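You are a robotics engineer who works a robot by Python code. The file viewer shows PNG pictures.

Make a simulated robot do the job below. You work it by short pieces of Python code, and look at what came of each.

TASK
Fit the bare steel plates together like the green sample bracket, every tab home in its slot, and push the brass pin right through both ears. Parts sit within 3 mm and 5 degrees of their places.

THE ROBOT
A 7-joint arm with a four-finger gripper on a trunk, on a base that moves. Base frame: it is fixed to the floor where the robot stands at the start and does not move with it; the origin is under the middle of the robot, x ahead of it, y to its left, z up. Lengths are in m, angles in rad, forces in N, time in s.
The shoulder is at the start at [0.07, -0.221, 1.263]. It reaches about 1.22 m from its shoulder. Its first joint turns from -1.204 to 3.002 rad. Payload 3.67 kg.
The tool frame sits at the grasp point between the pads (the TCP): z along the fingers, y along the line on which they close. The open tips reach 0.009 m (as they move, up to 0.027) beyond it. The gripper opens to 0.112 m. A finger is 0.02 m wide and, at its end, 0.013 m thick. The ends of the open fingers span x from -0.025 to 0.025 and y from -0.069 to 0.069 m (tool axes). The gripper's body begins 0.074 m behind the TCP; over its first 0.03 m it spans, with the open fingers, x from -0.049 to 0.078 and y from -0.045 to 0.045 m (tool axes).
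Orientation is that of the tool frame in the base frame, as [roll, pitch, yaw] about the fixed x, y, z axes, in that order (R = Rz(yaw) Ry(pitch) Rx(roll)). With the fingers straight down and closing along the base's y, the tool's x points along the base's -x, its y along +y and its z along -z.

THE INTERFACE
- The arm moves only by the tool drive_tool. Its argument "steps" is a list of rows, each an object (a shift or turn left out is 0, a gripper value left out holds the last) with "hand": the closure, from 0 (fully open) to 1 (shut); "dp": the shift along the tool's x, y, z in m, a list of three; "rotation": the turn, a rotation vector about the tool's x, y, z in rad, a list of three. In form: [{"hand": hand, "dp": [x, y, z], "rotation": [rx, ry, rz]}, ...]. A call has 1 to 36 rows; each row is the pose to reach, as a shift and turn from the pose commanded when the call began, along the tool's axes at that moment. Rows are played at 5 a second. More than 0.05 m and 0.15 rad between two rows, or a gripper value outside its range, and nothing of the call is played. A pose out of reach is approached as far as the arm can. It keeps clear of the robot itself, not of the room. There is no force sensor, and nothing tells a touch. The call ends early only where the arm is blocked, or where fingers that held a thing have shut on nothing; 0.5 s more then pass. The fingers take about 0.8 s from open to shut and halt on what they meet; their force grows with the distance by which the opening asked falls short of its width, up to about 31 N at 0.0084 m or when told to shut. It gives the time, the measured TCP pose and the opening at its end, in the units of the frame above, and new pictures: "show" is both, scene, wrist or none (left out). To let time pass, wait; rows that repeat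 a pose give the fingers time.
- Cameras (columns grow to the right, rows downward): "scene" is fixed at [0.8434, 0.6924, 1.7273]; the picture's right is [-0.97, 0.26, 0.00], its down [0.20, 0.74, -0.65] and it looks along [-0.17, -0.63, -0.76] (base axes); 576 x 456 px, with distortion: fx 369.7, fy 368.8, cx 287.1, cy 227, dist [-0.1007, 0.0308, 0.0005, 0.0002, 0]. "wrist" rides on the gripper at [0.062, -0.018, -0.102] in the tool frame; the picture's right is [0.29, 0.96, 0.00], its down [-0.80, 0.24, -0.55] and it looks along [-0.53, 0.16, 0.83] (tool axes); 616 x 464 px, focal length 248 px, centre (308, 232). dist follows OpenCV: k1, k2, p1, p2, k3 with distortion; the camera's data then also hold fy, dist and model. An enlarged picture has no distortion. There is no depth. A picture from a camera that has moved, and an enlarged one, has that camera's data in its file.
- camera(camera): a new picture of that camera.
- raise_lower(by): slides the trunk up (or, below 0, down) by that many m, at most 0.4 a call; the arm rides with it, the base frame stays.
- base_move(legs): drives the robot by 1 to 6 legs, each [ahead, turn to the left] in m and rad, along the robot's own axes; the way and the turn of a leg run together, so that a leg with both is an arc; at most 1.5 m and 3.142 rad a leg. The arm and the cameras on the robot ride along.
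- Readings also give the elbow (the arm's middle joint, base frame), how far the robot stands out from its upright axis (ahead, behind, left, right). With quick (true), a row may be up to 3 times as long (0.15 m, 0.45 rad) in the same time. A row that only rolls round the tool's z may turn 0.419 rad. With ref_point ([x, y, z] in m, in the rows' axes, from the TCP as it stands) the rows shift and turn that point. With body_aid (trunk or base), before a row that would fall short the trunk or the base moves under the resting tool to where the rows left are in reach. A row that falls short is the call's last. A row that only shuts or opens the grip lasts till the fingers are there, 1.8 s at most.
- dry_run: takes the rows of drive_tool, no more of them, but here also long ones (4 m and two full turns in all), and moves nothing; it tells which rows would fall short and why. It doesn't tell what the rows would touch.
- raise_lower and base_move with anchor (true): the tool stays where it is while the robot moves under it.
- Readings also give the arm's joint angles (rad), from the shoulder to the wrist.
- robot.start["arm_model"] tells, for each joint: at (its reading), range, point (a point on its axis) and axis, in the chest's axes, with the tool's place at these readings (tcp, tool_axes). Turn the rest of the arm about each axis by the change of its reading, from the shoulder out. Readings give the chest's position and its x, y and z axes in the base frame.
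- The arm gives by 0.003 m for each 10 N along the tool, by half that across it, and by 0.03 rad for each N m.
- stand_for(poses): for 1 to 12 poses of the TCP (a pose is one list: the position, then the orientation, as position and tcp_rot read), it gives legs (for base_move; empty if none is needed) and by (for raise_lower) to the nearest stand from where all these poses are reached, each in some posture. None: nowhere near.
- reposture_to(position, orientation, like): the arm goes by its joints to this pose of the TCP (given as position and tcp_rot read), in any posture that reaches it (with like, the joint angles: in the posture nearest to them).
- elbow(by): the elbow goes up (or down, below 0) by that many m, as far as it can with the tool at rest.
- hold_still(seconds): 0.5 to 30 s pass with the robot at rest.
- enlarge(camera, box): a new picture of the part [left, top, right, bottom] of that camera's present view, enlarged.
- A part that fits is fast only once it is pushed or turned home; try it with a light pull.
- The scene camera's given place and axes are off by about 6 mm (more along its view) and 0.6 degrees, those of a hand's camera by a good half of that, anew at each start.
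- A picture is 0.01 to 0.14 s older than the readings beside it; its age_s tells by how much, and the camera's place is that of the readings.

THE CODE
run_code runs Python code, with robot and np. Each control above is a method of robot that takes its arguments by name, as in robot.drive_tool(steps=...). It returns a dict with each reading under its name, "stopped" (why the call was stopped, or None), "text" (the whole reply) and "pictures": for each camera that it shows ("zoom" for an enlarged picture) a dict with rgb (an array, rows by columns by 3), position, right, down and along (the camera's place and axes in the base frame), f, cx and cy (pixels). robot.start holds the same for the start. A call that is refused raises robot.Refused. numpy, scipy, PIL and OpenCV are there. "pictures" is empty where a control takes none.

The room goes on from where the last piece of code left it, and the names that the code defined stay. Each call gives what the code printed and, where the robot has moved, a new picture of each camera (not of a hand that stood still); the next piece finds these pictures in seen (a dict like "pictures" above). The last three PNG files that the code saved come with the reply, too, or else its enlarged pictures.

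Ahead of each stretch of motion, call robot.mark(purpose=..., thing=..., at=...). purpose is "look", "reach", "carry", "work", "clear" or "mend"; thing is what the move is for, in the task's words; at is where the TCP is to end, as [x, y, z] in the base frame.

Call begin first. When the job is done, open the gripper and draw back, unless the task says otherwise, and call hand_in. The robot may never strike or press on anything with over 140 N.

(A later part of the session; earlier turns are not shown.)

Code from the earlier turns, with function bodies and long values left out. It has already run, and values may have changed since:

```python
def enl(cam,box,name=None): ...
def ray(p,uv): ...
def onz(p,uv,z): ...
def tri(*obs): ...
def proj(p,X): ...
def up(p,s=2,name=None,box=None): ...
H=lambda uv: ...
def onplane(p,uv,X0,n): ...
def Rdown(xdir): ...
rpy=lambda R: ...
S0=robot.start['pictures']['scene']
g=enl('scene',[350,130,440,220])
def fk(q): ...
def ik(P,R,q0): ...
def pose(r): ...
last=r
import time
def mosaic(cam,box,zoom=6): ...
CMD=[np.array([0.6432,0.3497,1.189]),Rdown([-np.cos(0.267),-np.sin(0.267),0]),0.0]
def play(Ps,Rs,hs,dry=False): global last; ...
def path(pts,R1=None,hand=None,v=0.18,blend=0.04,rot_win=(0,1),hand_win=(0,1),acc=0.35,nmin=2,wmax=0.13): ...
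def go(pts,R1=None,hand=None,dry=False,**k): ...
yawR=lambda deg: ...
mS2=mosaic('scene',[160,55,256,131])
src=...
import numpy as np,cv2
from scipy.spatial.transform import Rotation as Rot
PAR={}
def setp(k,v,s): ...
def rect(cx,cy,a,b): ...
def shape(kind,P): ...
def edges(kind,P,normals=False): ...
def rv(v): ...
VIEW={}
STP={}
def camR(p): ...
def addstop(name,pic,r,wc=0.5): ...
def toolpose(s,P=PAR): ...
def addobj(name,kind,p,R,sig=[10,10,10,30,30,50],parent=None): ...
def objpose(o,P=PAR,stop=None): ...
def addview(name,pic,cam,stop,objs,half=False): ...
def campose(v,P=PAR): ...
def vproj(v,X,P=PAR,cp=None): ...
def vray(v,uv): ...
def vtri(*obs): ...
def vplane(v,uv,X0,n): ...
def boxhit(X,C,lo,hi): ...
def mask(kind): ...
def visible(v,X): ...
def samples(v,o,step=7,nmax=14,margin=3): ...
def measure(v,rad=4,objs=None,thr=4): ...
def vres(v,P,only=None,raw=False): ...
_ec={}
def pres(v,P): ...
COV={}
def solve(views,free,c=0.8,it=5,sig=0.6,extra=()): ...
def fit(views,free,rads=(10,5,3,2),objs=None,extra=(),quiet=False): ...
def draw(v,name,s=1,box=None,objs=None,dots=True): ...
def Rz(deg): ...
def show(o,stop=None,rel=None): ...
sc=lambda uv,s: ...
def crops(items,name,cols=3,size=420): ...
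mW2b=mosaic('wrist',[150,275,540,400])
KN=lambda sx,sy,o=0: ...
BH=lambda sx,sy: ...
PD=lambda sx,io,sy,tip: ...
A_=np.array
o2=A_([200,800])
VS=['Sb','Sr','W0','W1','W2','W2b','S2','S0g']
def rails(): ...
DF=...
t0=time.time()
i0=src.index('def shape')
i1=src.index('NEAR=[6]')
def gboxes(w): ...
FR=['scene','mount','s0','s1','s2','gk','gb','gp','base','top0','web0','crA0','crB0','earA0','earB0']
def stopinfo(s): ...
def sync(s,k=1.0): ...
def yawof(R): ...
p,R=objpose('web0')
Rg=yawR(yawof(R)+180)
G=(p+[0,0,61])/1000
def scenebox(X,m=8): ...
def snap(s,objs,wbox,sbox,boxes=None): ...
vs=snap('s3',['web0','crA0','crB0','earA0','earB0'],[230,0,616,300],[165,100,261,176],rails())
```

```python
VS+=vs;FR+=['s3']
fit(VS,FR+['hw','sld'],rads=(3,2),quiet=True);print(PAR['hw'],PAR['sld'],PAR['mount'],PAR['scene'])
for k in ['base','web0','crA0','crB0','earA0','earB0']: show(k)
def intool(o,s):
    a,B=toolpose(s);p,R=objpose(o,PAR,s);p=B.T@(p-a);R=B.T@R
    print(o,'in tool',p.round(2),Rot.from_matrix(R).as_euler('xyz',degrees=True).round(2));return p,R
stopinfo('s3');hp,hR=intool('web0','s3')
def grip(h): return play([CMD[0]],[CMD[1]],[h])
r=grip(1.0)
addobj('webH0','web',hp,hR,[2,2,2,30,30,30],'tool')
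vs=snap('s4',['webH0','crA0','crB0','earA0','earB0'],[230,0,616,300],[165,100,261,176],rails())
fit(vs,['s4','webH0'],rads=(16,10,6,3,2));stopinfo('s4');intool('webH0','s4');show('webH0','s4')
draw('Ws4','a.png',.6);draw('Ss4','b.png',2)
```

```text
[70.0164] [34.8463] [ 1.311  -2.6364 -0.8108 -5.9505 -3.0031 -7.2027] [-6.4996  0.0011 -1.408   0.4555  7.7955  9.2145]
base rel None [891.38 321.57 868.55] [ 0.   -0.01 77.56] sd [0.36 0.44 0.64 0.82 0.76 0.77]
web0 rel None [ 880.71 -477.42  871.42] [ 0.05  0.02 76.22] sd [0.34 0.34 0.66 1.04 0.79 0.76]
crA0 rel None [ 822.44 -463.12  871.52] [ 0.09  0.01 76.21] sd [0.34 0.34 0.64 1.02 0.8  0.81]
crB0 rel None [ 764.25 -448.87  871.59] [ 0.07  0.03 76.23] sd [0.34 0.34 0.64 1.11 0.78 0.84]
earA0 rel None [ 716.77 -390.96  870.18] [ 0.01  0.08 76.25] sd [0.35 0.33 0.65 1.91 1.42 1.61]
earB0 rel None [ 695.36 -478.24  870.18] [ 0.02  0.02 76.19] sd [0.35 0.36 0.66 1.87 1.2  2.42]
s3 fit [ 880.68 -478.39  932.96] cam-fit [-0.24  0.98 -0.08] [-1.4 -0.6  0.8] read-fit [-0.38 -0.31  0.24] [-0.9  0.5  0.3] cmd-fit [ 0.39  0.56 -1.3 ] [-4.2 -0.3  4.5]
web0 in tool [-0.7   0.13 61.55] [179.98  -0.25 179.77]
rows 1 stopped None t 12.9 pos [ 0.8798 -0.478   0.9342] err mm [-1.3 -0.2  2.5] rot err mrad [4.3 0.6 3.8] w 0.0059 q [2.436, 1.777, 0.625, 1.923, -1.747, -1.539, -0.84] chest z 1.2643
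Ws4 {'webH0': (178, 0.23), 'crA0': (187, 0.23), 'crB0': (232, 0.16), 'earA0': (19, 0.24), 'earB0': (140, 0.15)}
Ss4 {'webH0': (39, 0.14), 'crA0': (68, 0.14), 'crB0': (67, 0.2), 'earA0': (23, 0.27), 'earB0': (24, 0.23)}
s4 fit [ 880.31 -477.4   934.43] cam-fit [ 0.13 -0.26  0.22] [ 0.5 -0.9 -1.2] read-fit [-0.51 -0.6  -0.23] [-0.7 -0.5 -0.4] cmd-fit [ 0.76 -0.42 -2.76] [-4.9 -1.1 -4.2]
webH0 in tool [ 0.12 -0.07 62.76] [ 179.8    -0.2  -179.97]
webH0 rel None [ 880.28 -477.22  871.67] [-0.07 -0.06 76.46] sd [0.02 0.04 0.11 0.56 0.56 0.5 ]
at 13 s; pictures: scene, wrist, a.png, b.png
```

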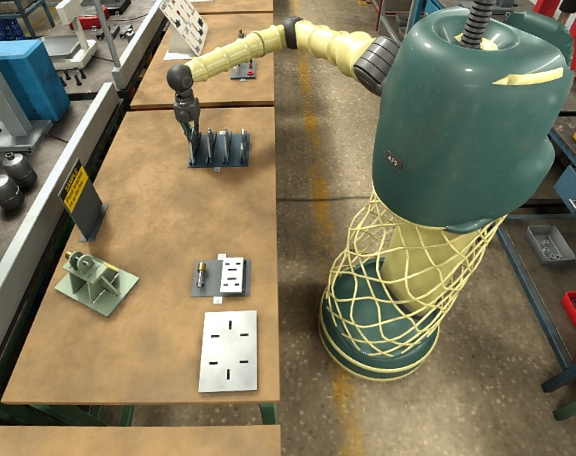

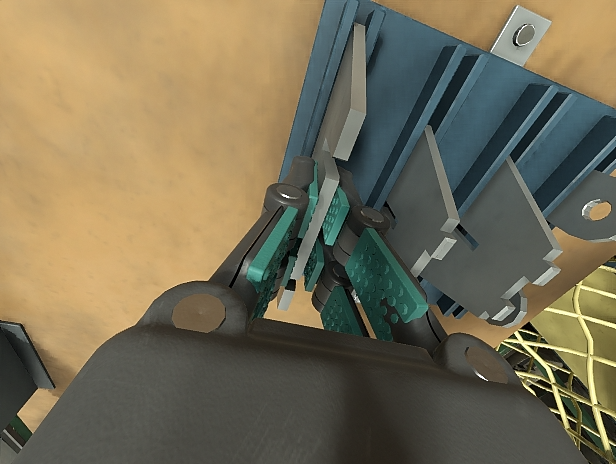

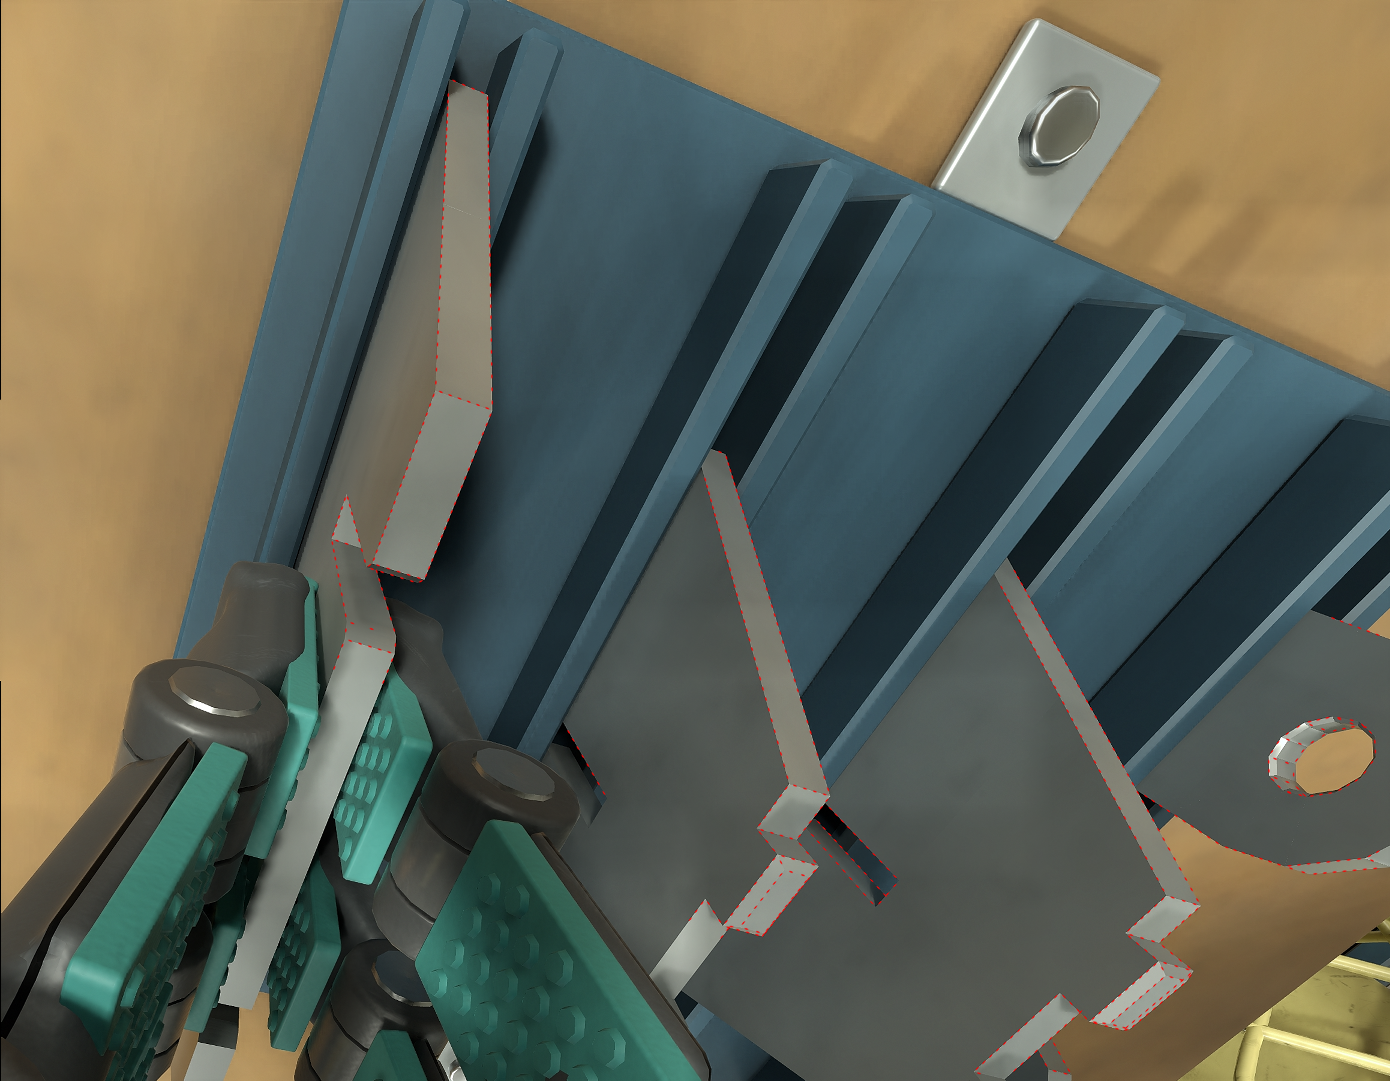

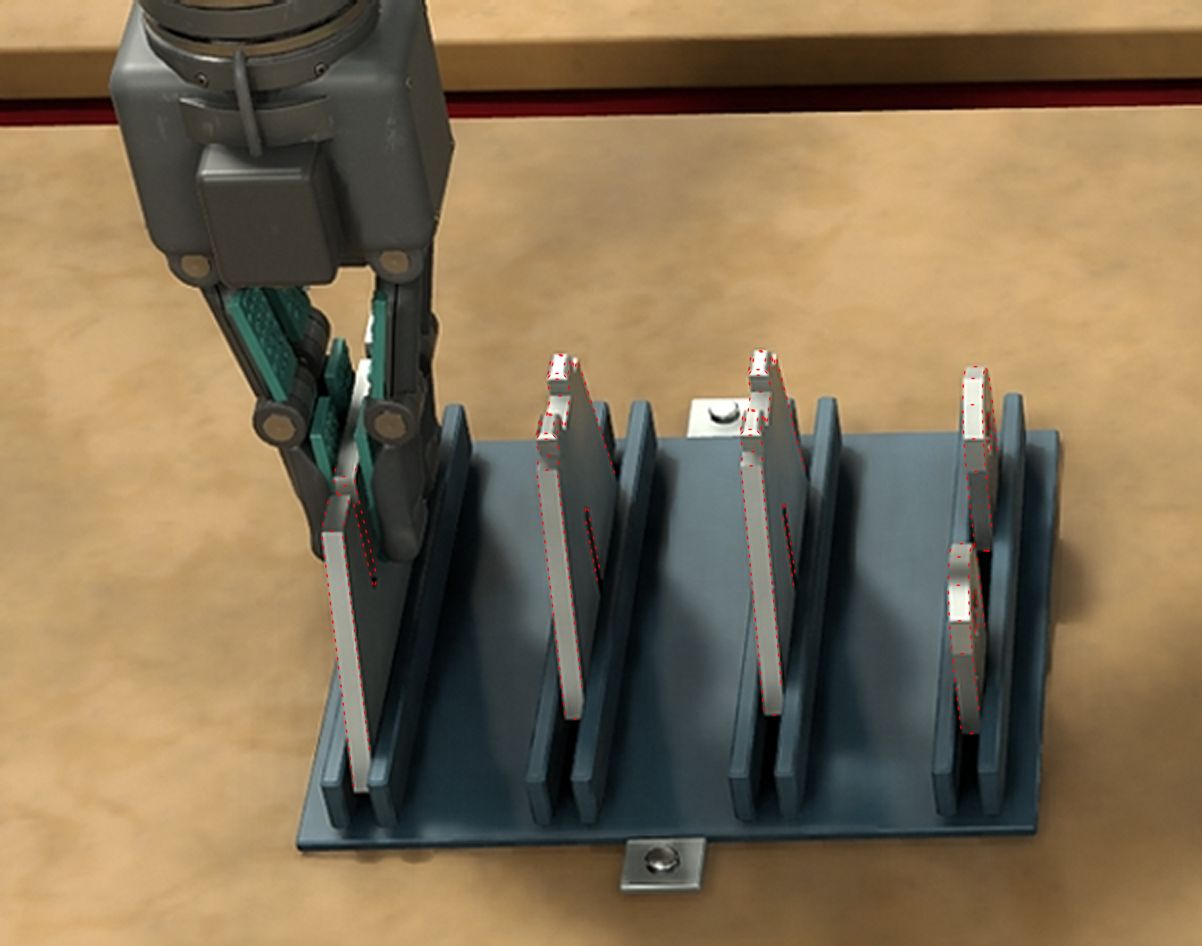

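```python
VS+=vs;FR+=['s4','webH0']
def tool_for(held,pT,RT):
    hp,hR=objpose(held);R=RT@hR.T;return (pT-R@hp)/1000,R
bp,bR=objpose('base')
T,RT=tool_for('webH0',bp+[0,0,17],bR)
P=CMD[0]
pts=[P+[0,0,0.09],T+[0,0,0.055],T]
go(pts,RT,dry=True,v=0.2,blend=0.05,rot_win=(0.1,0.9))
robot.mark(purpose='carry',thing='long steel web plate',at=list(T-[0,0,0.017]))
r=go(pts,RT,v=0.2,blend=0.05,rot_win=(0.1,0.9),acc=0.2)
addobj('webH1','web',*objpose('webH0'),[2,2,2,30,30,30],'tool')
vs=snap('s5',['webH1','base'],[130,0,530,330],[180,285,276,400])
fit(vs,['s5','webH1'],rads=(16,10,6,3,2));stopinfo('s5');intool('webH1','s5');show('webH1','s5','base')
draw('Ws5','a.png',.6);draw('Ss5','b.png',2)
```

```text
every row is in reach
rows 28 stopped None t 19.6 pos [0.8896 0.3192 0.9497] err mm [-1.9 -2.2  1.4] rot err mrad [ 0.2 -1.1 -3.7] w 0.0059 q [1.883, 0.187, 0.974, 1.623, -1.244, -1.04, 0.169] chest z 1.2634
Ws5 {'webH1': (187, 0.16), 'base': (223, 0.1)}
Ss5 {'webH1': (83, 0.08), 'base': (147, 0.17)}
s5 fit [889.91 318.79 949.07] cam-fit [-0.37  1.1   0.54] [-0.   1.9  0.3] read-fit [-0.31  0.41  0.63] [-0.2  1.  -2.5] cmd-fit [ 1.61  2.65 -0.77] [-0.4  2.1  1.2]
webH1 in tool [ 0.15 -0.21 62.77] [ 179.6    -0.2  -179.97]
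webH1 rel base [-2.91  0.74 17.75] [-0.31 -0.04 -0.07] sd [0.02 0.03 0.15 0.44 0.71 0.43]
at 20 s; pictures: scene, wrist, a.png, b.png
```

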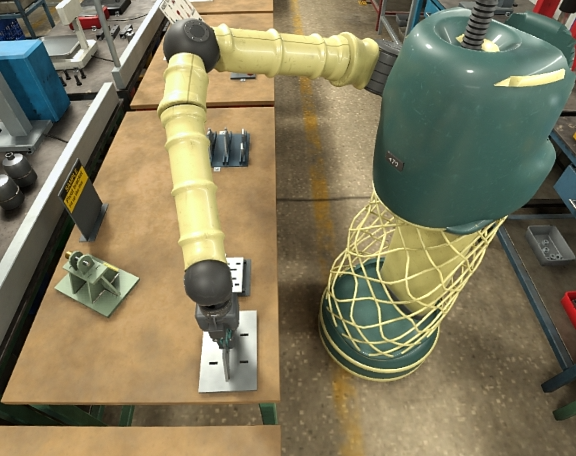

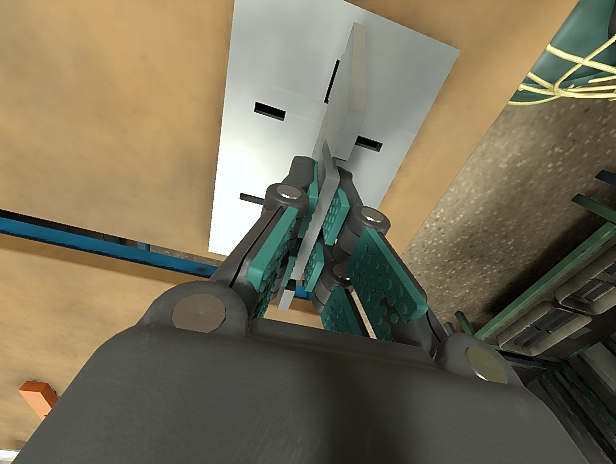

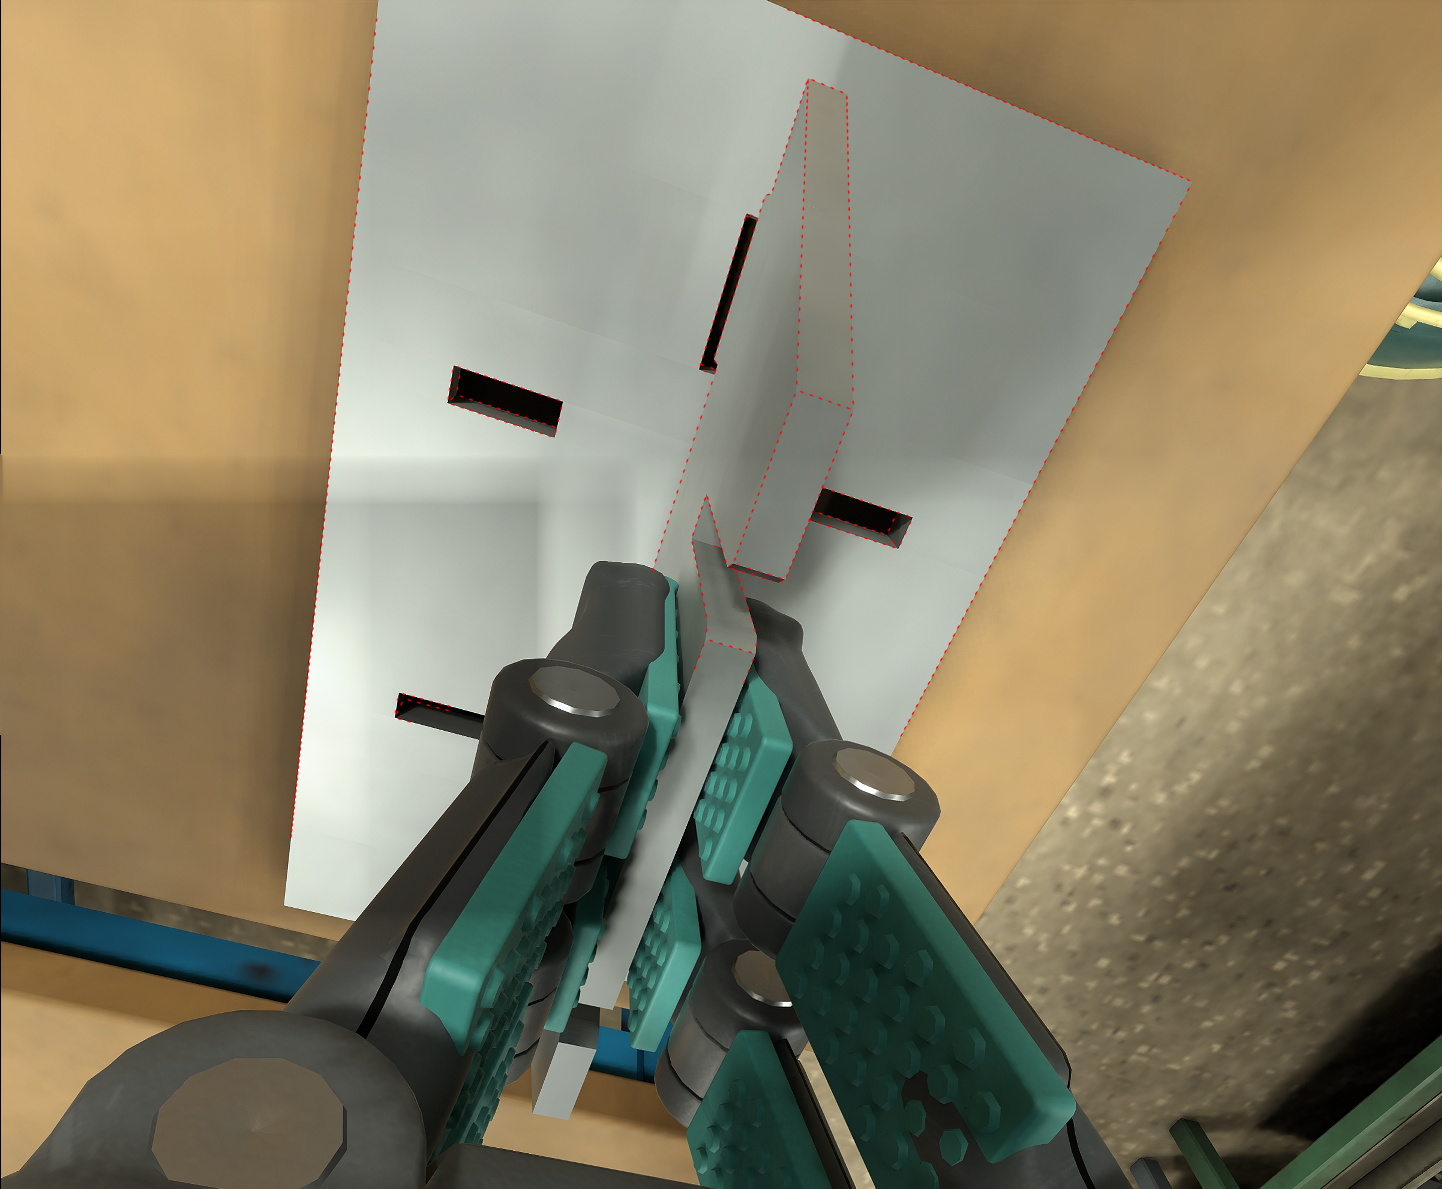

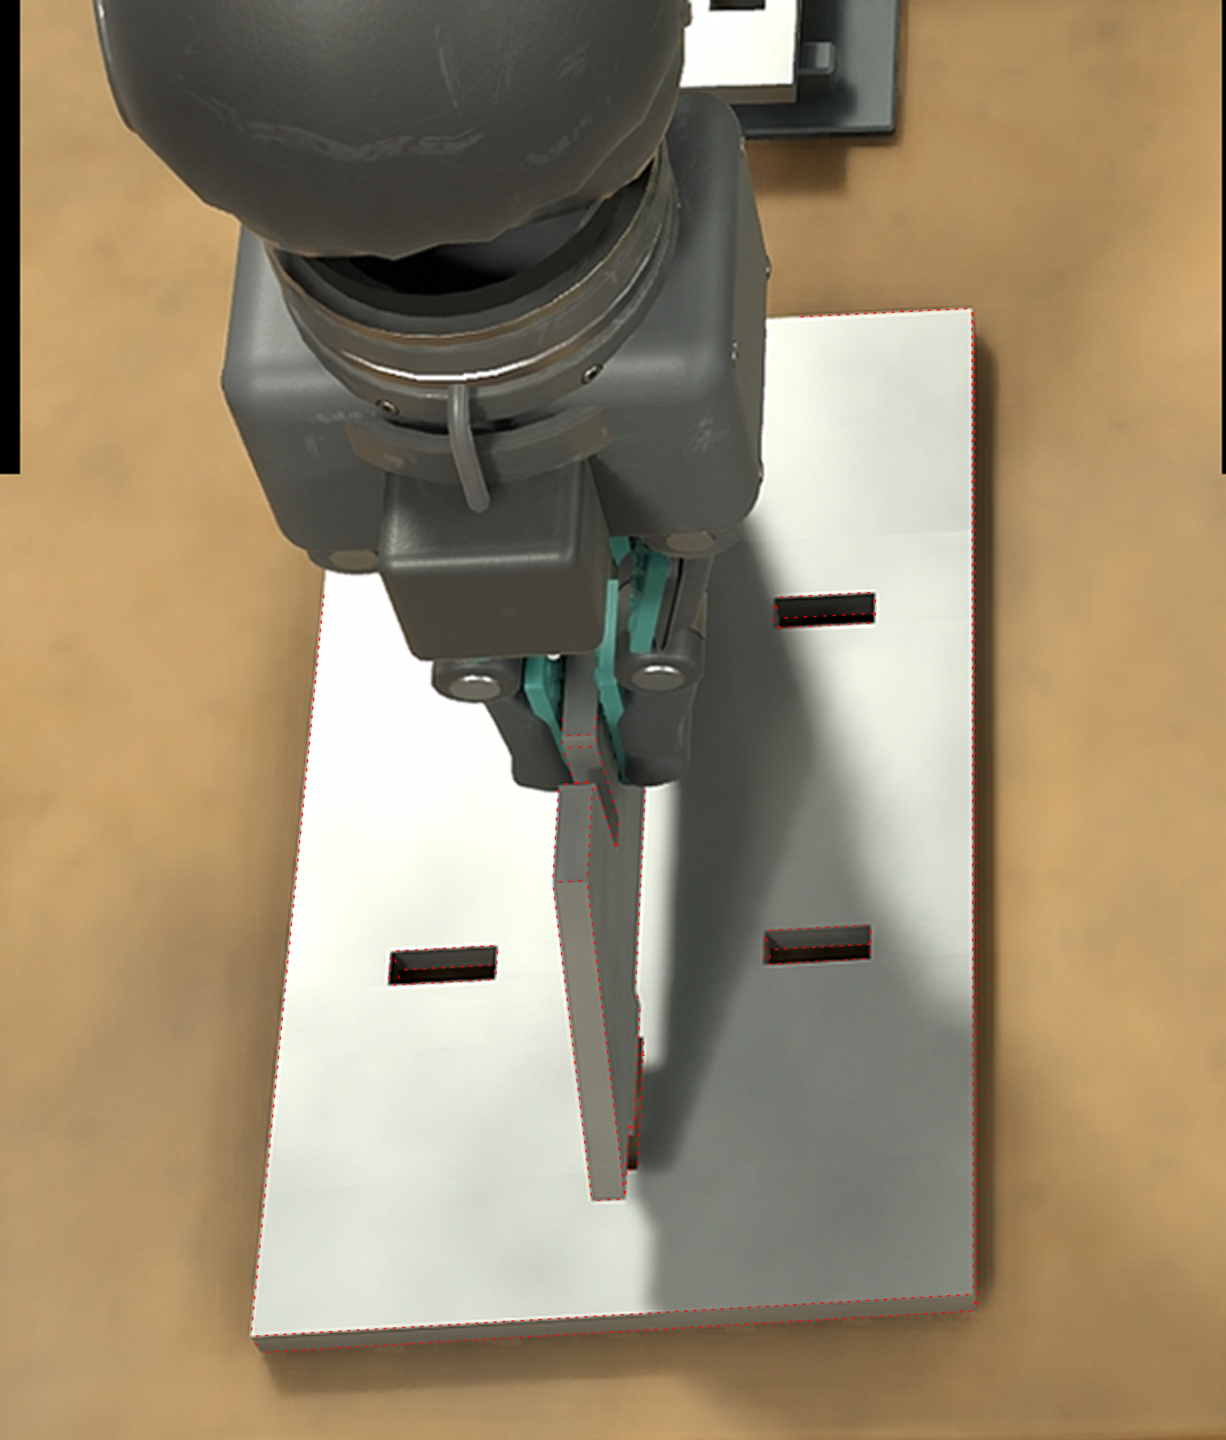

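```python
VS+=vs;FR+=['s5','webH1']
fit(VS,FR,rads=(2,),quiet=True);print(PAR['mount'],PAR['scene']);show('base');show('webH1','s5','base')
def corr(held,s,ref,prel,Rrel=np.eye(3),krot=1.0):
    "new commanded pose that takes the held part to prel,Rrel in ref's frame"
    a,B=objpose(ref,PAR,s);pT=a+B@np.array(prel,float);RT=B@Rrel
    p,R=objpose(held,PAR,s);tp,tR=toolpose(s)
    dR=Rot.from_rotvec(Rot.from_matrix(RT@R.T).as_rotvec()*krot).as_matrix()
    tn=pT+dR@(tp-p)
    print('move mm',(tn-tp).round(2),'turn mrad',(Rot.from_matrix(dR).as_rotvec()*1000).round(1))
    return CMD[0]+(tn-tp)/1000,dR@CMD[1]
T,RT=corr('webH1','s5','base',[0,0,10.5])
r=go([T],RT,v=0.02,acc=0.06)
WB=[130,0,530,330];SB=[180,285,276,400]
vs=snap('s6',['webH1','base'],WB,SB)
fit(vs,['s6'],rads=(16,10,6,3,2));stopinfo('s6');show('webH1','s6','base')
```

```text
[ 1.3362 -2.6538 -0.9225 -5.8607 -3.0886 -7.7066] [-6.5039 -0.1807 -1.6377  0.4245  7.9213  8.9513]
base rel None [891.23 321.75 868.94] [ 0.01  0.01 77.57] sd [0.28 0.31 0.56 0.72 0.65 0.6 ]
webH1 rel base [-2.92  0.74 17.72] [-0.31 -0.05 -0.07] sd [0.14 0.08 0.52 0.78 0.93 0.78]
move mm [ 1.69  2.67 -7.22] turn mrad [0.3 5.5 1.1]
rows 4 stopped None t 20.7 pos [0.8915 0.3219 0.9411] err mm [-1.7 -2.2  0. ] rot err mrad [ 1.8  2.2 -3.8] w 0.0059 q [1.869, 0.18, 0.972, 1.606, -1.237, -1.037, 0.157] chest z 1.2634
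Ws6 {'webH1': (184, 0.16), 'base': (227, 0.1)}
Ss6 {'webH1': (80, 0.1), 'base': (148, 0.13)}
s6 fit [891.6  321.99 941.8 ] cam-fit [-0.56  0.9  -1.31] [0.3 0.9 1. ] read-fit [-0.1  -0.09 -0.7 ] [ 0.1 -0.1 -0.8] cmd-fit [ 1.61  2.12 -0.72] [-1.7 -2.4  3. ]
webH1 rel base [ 0.38  0.22 10.18] [ 0.25 -0.03 -0.08] sd [0.14 0.08 0.52 0.78 0.93 0.78]
at 21 s; pictures: scene, wrist, 166_zoom.png, 167_zoom.png, 168_zoom.png
```

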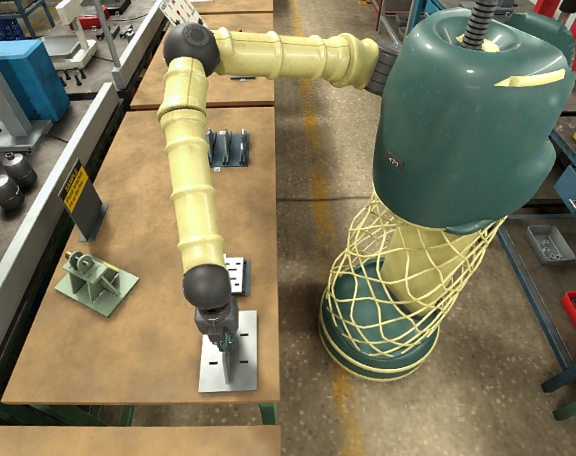

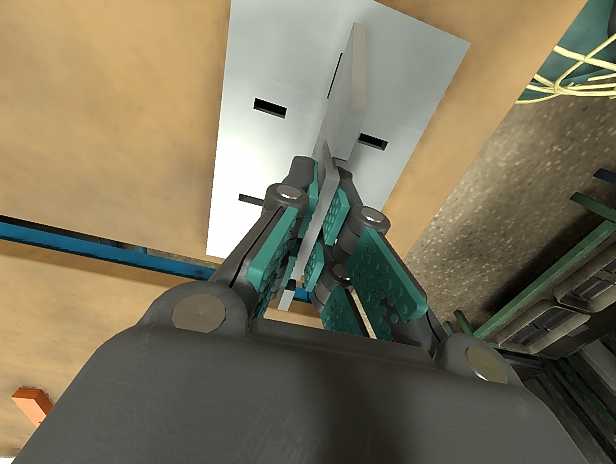

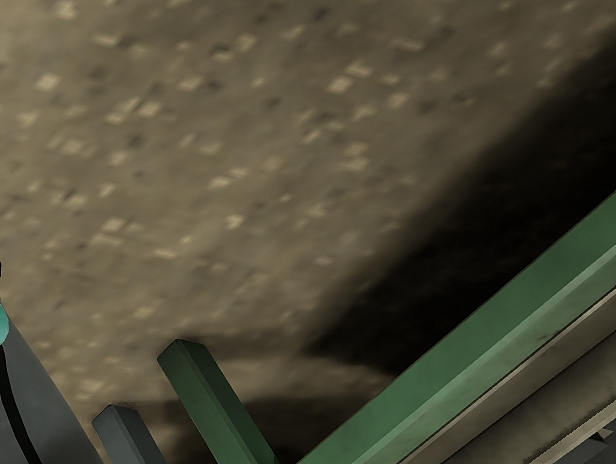

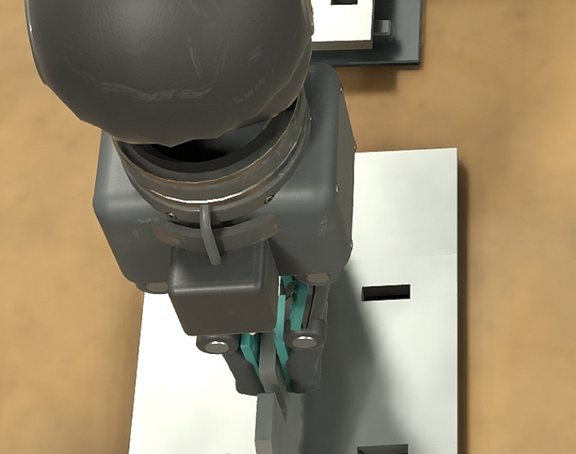

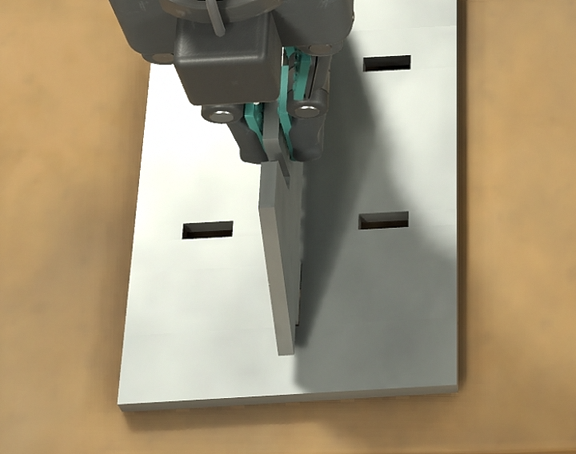

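```python
VS+=vs;FR+=['s6']
T,RT=corr('webH1','s6','base',[0,0,-2.5],krot=0.4)
robot.mark(purpose='work',thing='long steel web plate',at=list(T))
r=go([T],RT,v=0.015,acc=0.06)
addobj('webH2','web',*objpose('webH1'),[2,2,2,30,30,30],'tool')
addobj('base2','base',*objpose('base'),[2,2,.02,.1,.1,20])
vs=snap('s7',['webH2','base2'],WB,SB)
fit(vs,['s7','webH2','base2'],rads=(16,10,6,3,2));stopinfo('s7');show('webH2','s7','base2');show('base2',None,'base');intool('webH2','s7')
draw('Ws7','a.png',1,(500,0,2100,1200));draw('Ss7','b.png',2,(100,250,550,720))
```

```text
move mm [  0.03  -0.38 -12.68] turn mrad [-0.6 -1.7  0.6]
rows 6 stopped None t 22.0 pos [0.8924 0.3218 0.9311] err mm [-0.8 -1.9  2.7] rot err mrad [ 2.4  3.9 -2.3] w 0.0059 q [1.854, 0.178, 0.972, 1.6, -1.251, -1.033, 0.159] chest z 1.2638
Ws7 {'webH2': (165, 0.2), 'base2': (202, 0.11)}
Ss7 {'webH2': (75, 0.11), 'base2': (144, 0.14)}
s7 fit [891.99 321.78 931.88] cam-fit [-0.24  1.38 -0.02] [ 1.  -0.1  1.3] read-fit [ 0.41  0.02 -0.78] [1.  0.8 0.2] cmd-fit [ 1.25  1.94 -3.48] [-1.4 -3.1  2.6]
webH2 rel base2 [ 0.2  -0.27  0.23] [ 0.09 -0.07 -0.05] sd [0.03 0.04 0.14 0.5  0.7  0.51]
base2 rel base [ 0.07 -0.06 -0.  ] [-0.   -0.    0.03] sd [0.04 0.05 0.02 0.1  0.1  0.62]
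webH2 in tool [ 0.13 -0.26 62.72] [179.49  -0.12 179.99]
at 22 s; pictures: scene, wrist, a.png, b.png
```

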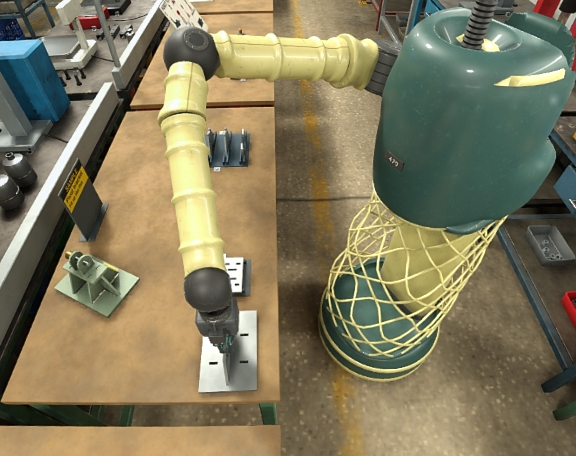

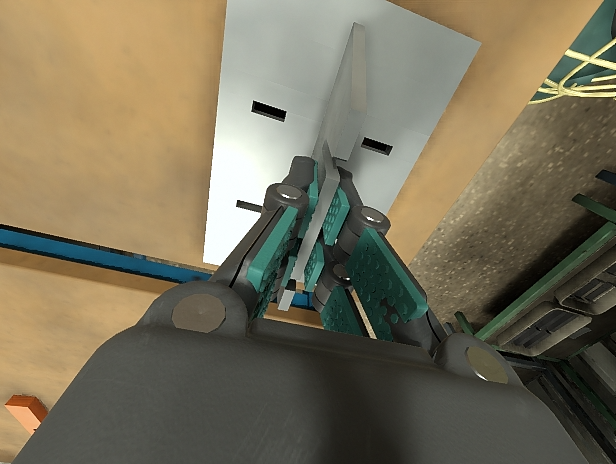

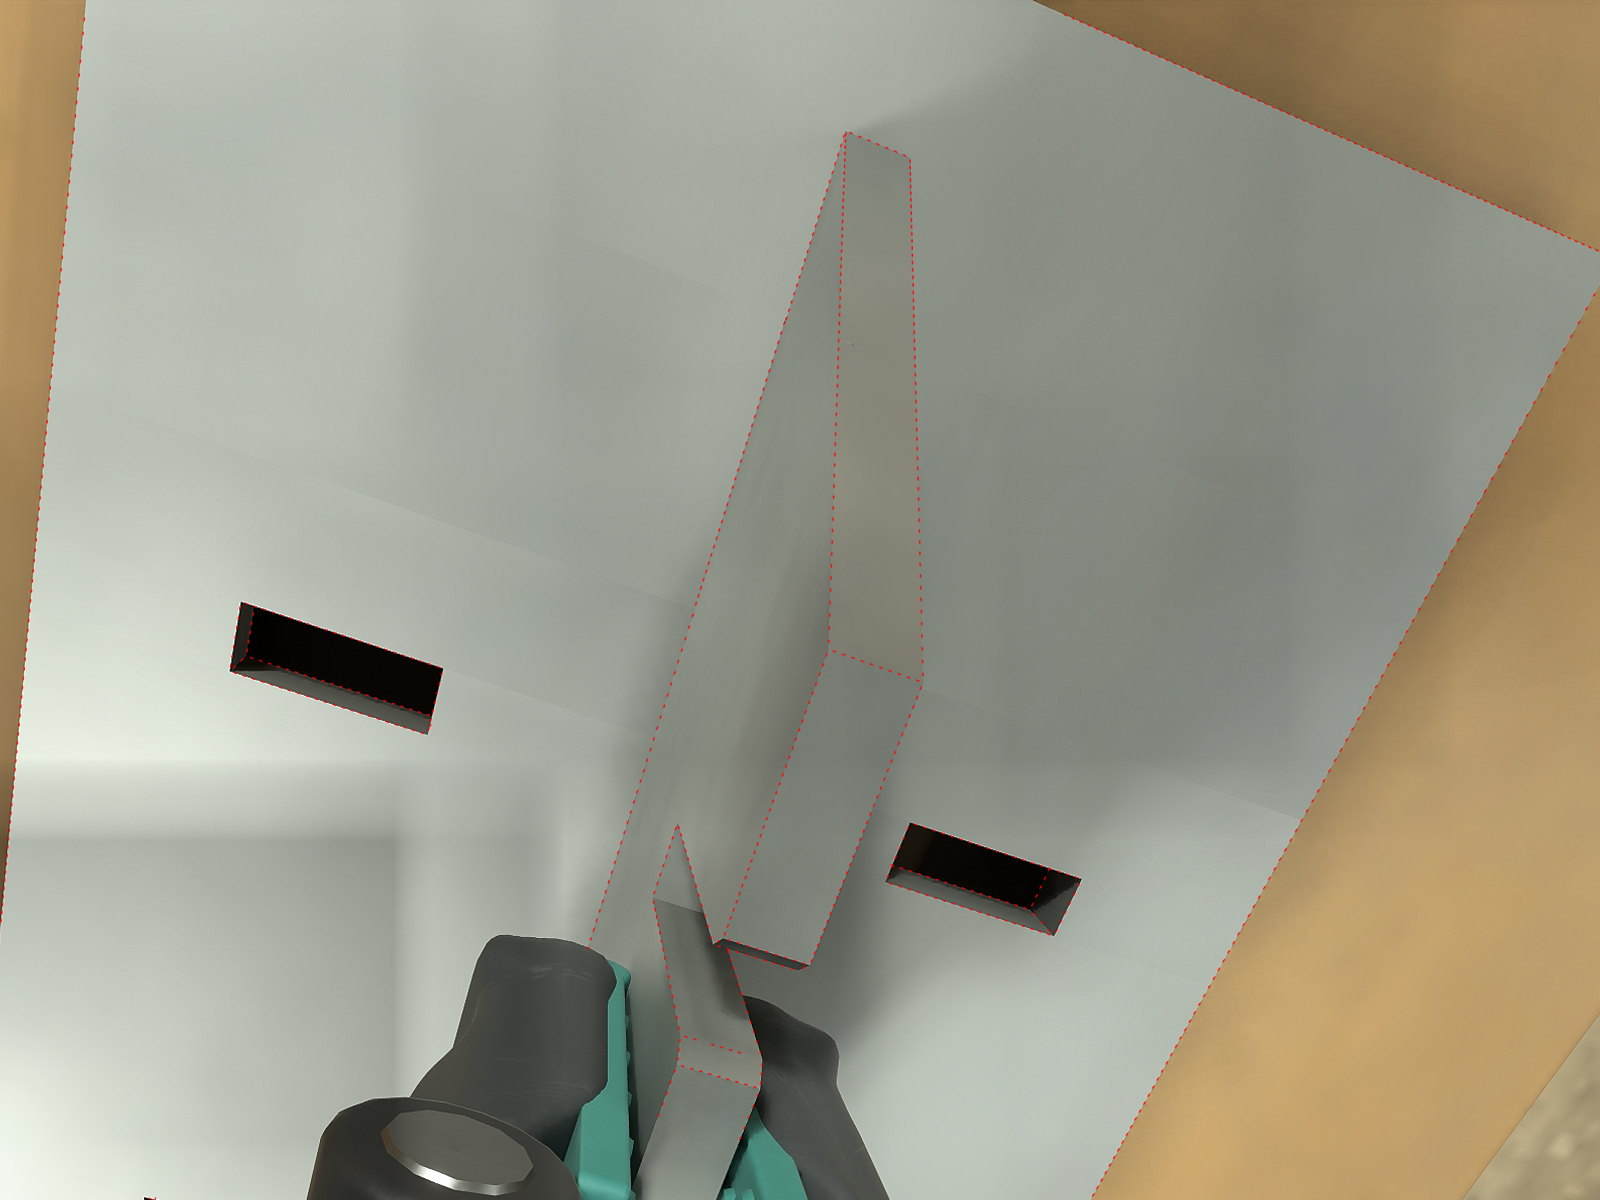

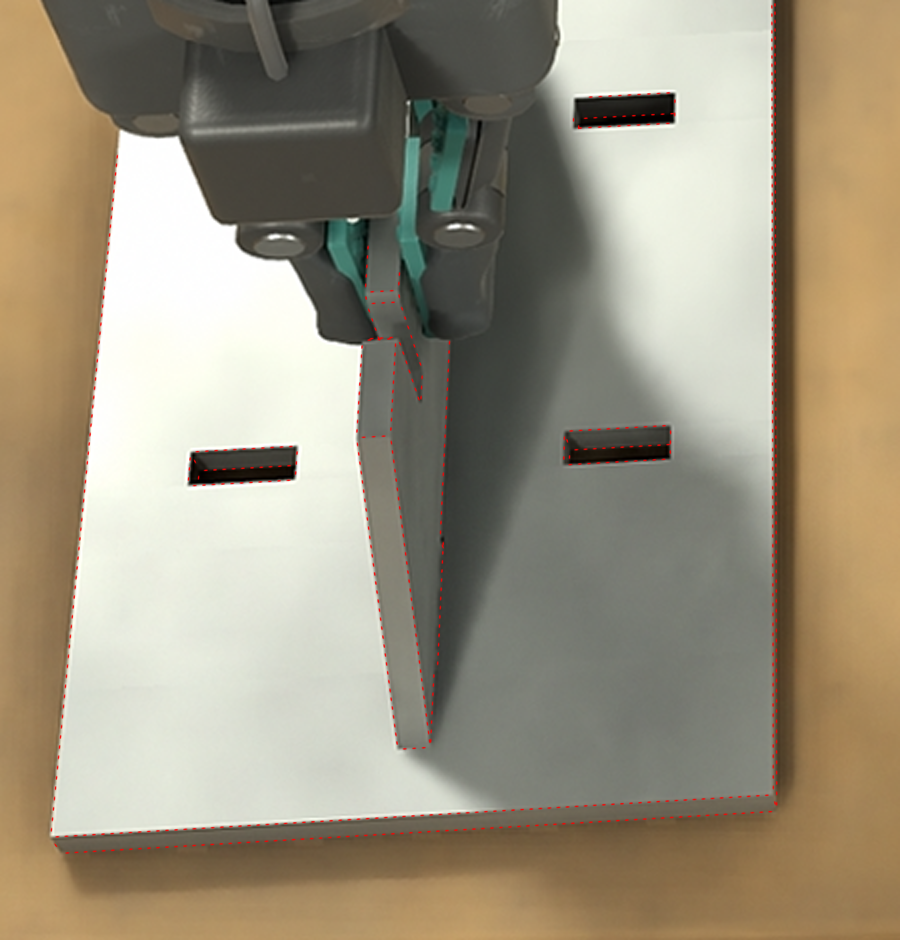

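```python
VS+=vs;FR+=['s7','webH2','base2']
P=CMD[0].copy()
robot.mark(purpose='clear',thing='long steel web plate',at=list(P+[0,0,0.09]))
r=grip(0.78)
p,R=objpose('crA0');Rg=rv([-2,0,2])@yawR(yawof(R)+180);G=(p+[0,0,73]+[0.4,0.5,-1.3])/1000
robot.mark(purpose='reach',thing='first steel cross plate',at=list(G))
r=go([P+[0,0,0.10],G+[0,0,0.09],G],Rg,v=0.22,blend=0.045,rot_win=(0.1,0.9),acc=0.25)
WR=[60,0,616,300];SR_=[172,100,268,176]
vs=snap('s8',['crA0','crB0','earA0','earB0'],WR,SR_,rails())
fit(vs,['s8'],rads=(16,10,6,3,2));stopinfo('s8');hp,hR=intool('crA0','s8')
ms=mosaic('scene',SB);addobj('web1','web',[0,0,0],np.eye(3),[1,1,1,50,10,10],'base2');addview('Sb8',ms,'scene',None,['base2','web1'])
fit(['Sb8'],['web1'],rads=(8,4,2));show('web1',None,'base2')
draw('Ws8','a.png',.4);draw('Sb8','b.png',1.2)
```

```text
rows 1 stopped None t 23.0 pos [0.8915 0.3226 0.9289] err mm [-1.7 -1.1  0.5] rot err mrad [ 1.9  1.9 -2.4] w 0.0248 q [1.852, 0.178, 0.969, 1.6, -1.253, -1.03, 0.161] chest z 1.2637
rows 26 stopped None t 28.5 pos [ 0.8209 -0.4655  0.9442] err mm [-1.9 -2.9  0.8] rot err mrad [ 0.7  3.  -1.8] w 0.0248 q [2.372, 1.904, 0.756, 2.068, -1.801, -1.651, -0.806] chest z 1.2644
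Ws8 {'crA0': (344, 0.22), 'crB0': (122, 0.19), 'earA0': (56, 0.13), 'earB0': (260, 0.25)}
Ss8 {'crA0': (58, 0.13), 'crB0': (70, 0.17), 'earA0': (23, 0.2), 'earB0': (23, 0.23)}
s8 fit [ 821.41 -465.25  944.75] cam-fit [-0.3  -0.45 -1.33] [0.3 0.  1.7] read-fit [-0.51 -0.25 -0.55] [-1.2 -0.3 -0.3] cmd-fit [ 1.35  2.61 -1.4 ] [-1.9 -3.3  1.5]
crA0 in tool [-2.34 -0.65 73.1 ] [ 179.92    0.06 -179.97]
Sb8 {'base2': (173, 0.13), 'web1': (130, 0.07)}
web1 rel base2 [ 0.33 -0.2   0.04] [ 0.   -0.03 -0.1 ] sd [0.4  0.13 0.76 1.26 2.4  0.75]
at 29 s; pictures: scene, wrist, a.png, b.png
```

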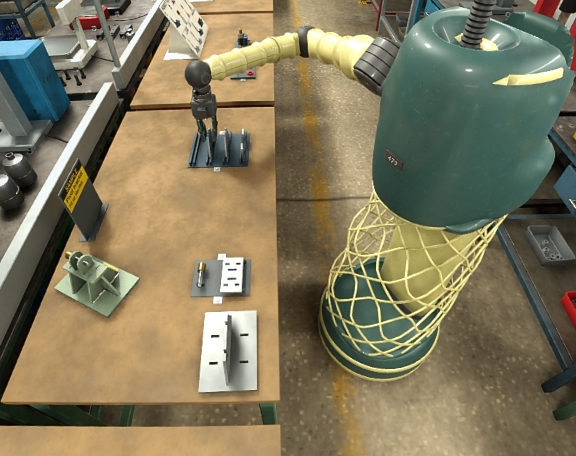

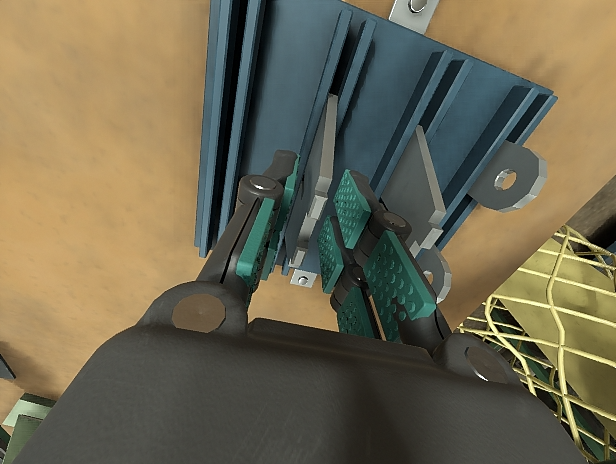

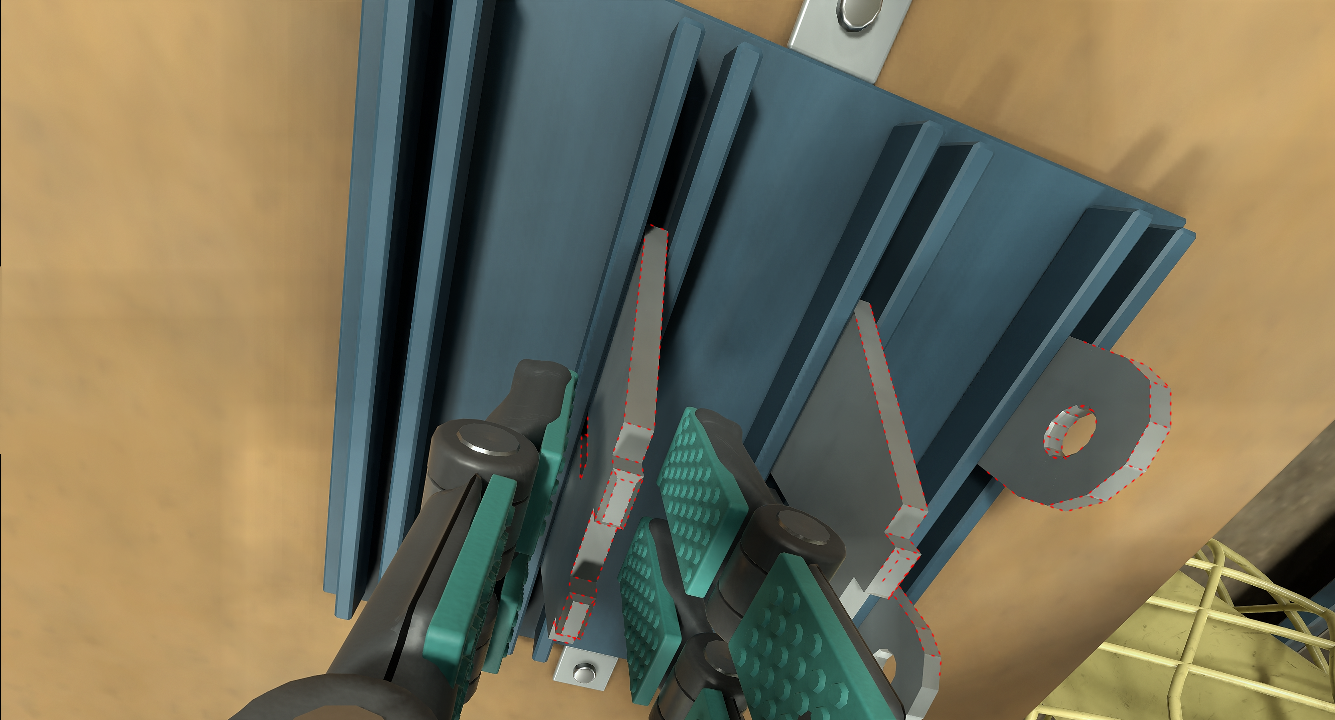

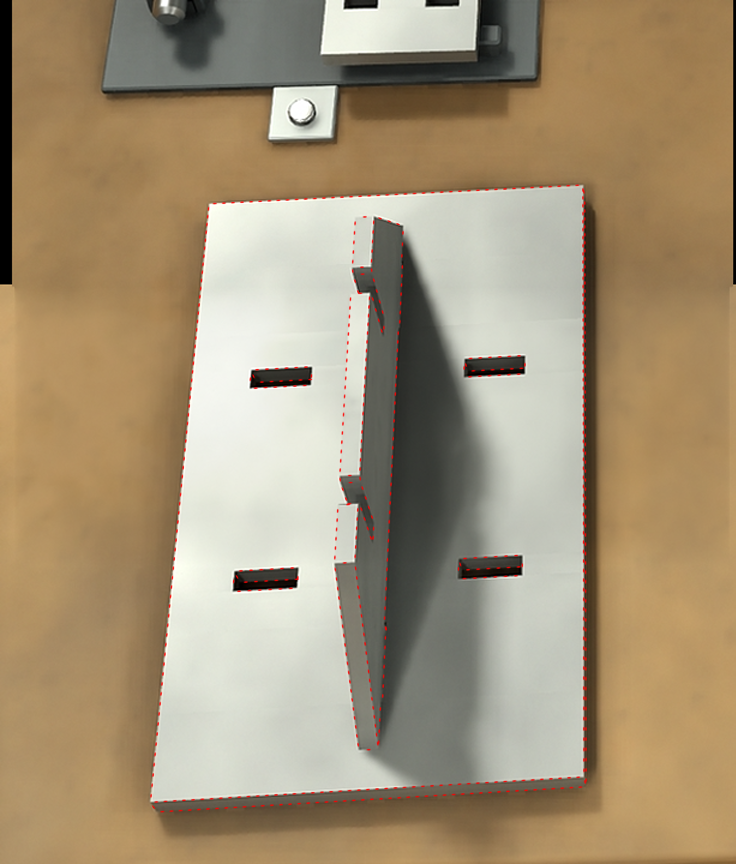

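```python
VS+=vs+['Sb8'];FR+=['s8','web1']
def centre_grip(s,d,hmid,h=1.0,R1=None):
    a,B=toolpose(s);D=B@np.array(d)/1000;P=CMD[0].copy();R1=CMD[1] if R1 is None else R1
    return play([P+D*.7,P+D,P+D],[R1]*3,[(CMD[2]+hmid)/2,hmid,h])
r=centre_grip('s8',[hp[0],hp[1],1.5],0.86)
addobj('crAH0','cross',[0,0,72.5],hR,[2,2,2,30,30,30],'tool')
vs=snap('s9',['crAH0','crB0','earA0','earB0'],[230,0,616,300],SR_,rails())
fit(vs,['s9','crAH0'],rads=(16,10,6,3,2));stopinfo('s9');intool('crAH0','s9');show('crAH0','s9','crA0')
draw('Ws9','a.png',.4)
```

```text
rows 3 stopped None t 30.1 pos [ 0.823  -0.4626  0.9432] err mm [-0.9 -2.1  1.4] rot err mrad [ 0.7  3.  -1.8] w 0.0059 q [2.372, 1.899, 0.747, 2.066, -1.801, -1.641, -0.803] chest z 1.2631
Ws9 {'crAH0': (66, 0.24), 'crB0': (201, 0.21), 'earA0': (85, 0.15), 'earB0': (284, 0.22)}
Ss9 {'crAH0': (37, 0.12), 'crB0': (69, 0.14), 'earA0': (23, 0.18), 'earB0': (23, 0.25)}
s9 fit [ 822.72 -462.39  942.4 ] cam-fit [-0.23 -0.38  0.87] [-0.6 -1.2  2.5] read-fit [ 0.28 -0.21  0.8 ] [-1.4 -0.2 -0.4] cmd-fit [ 1.23  1.88 -0.55] [-2.  -3.2  1.4]
crAH0 in tool [-0.42 -0.27 70.59] [ 179.6     0.07 -179.96]
crAH0 rel crA0 [ 1.18 -0.22  0.15] [-0.33 -0.02 -0.01] sd [0.03 0.08 0.16 0.91 0.85 1.38]
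at 30 s; pictures: scene, wrist, a.png
```

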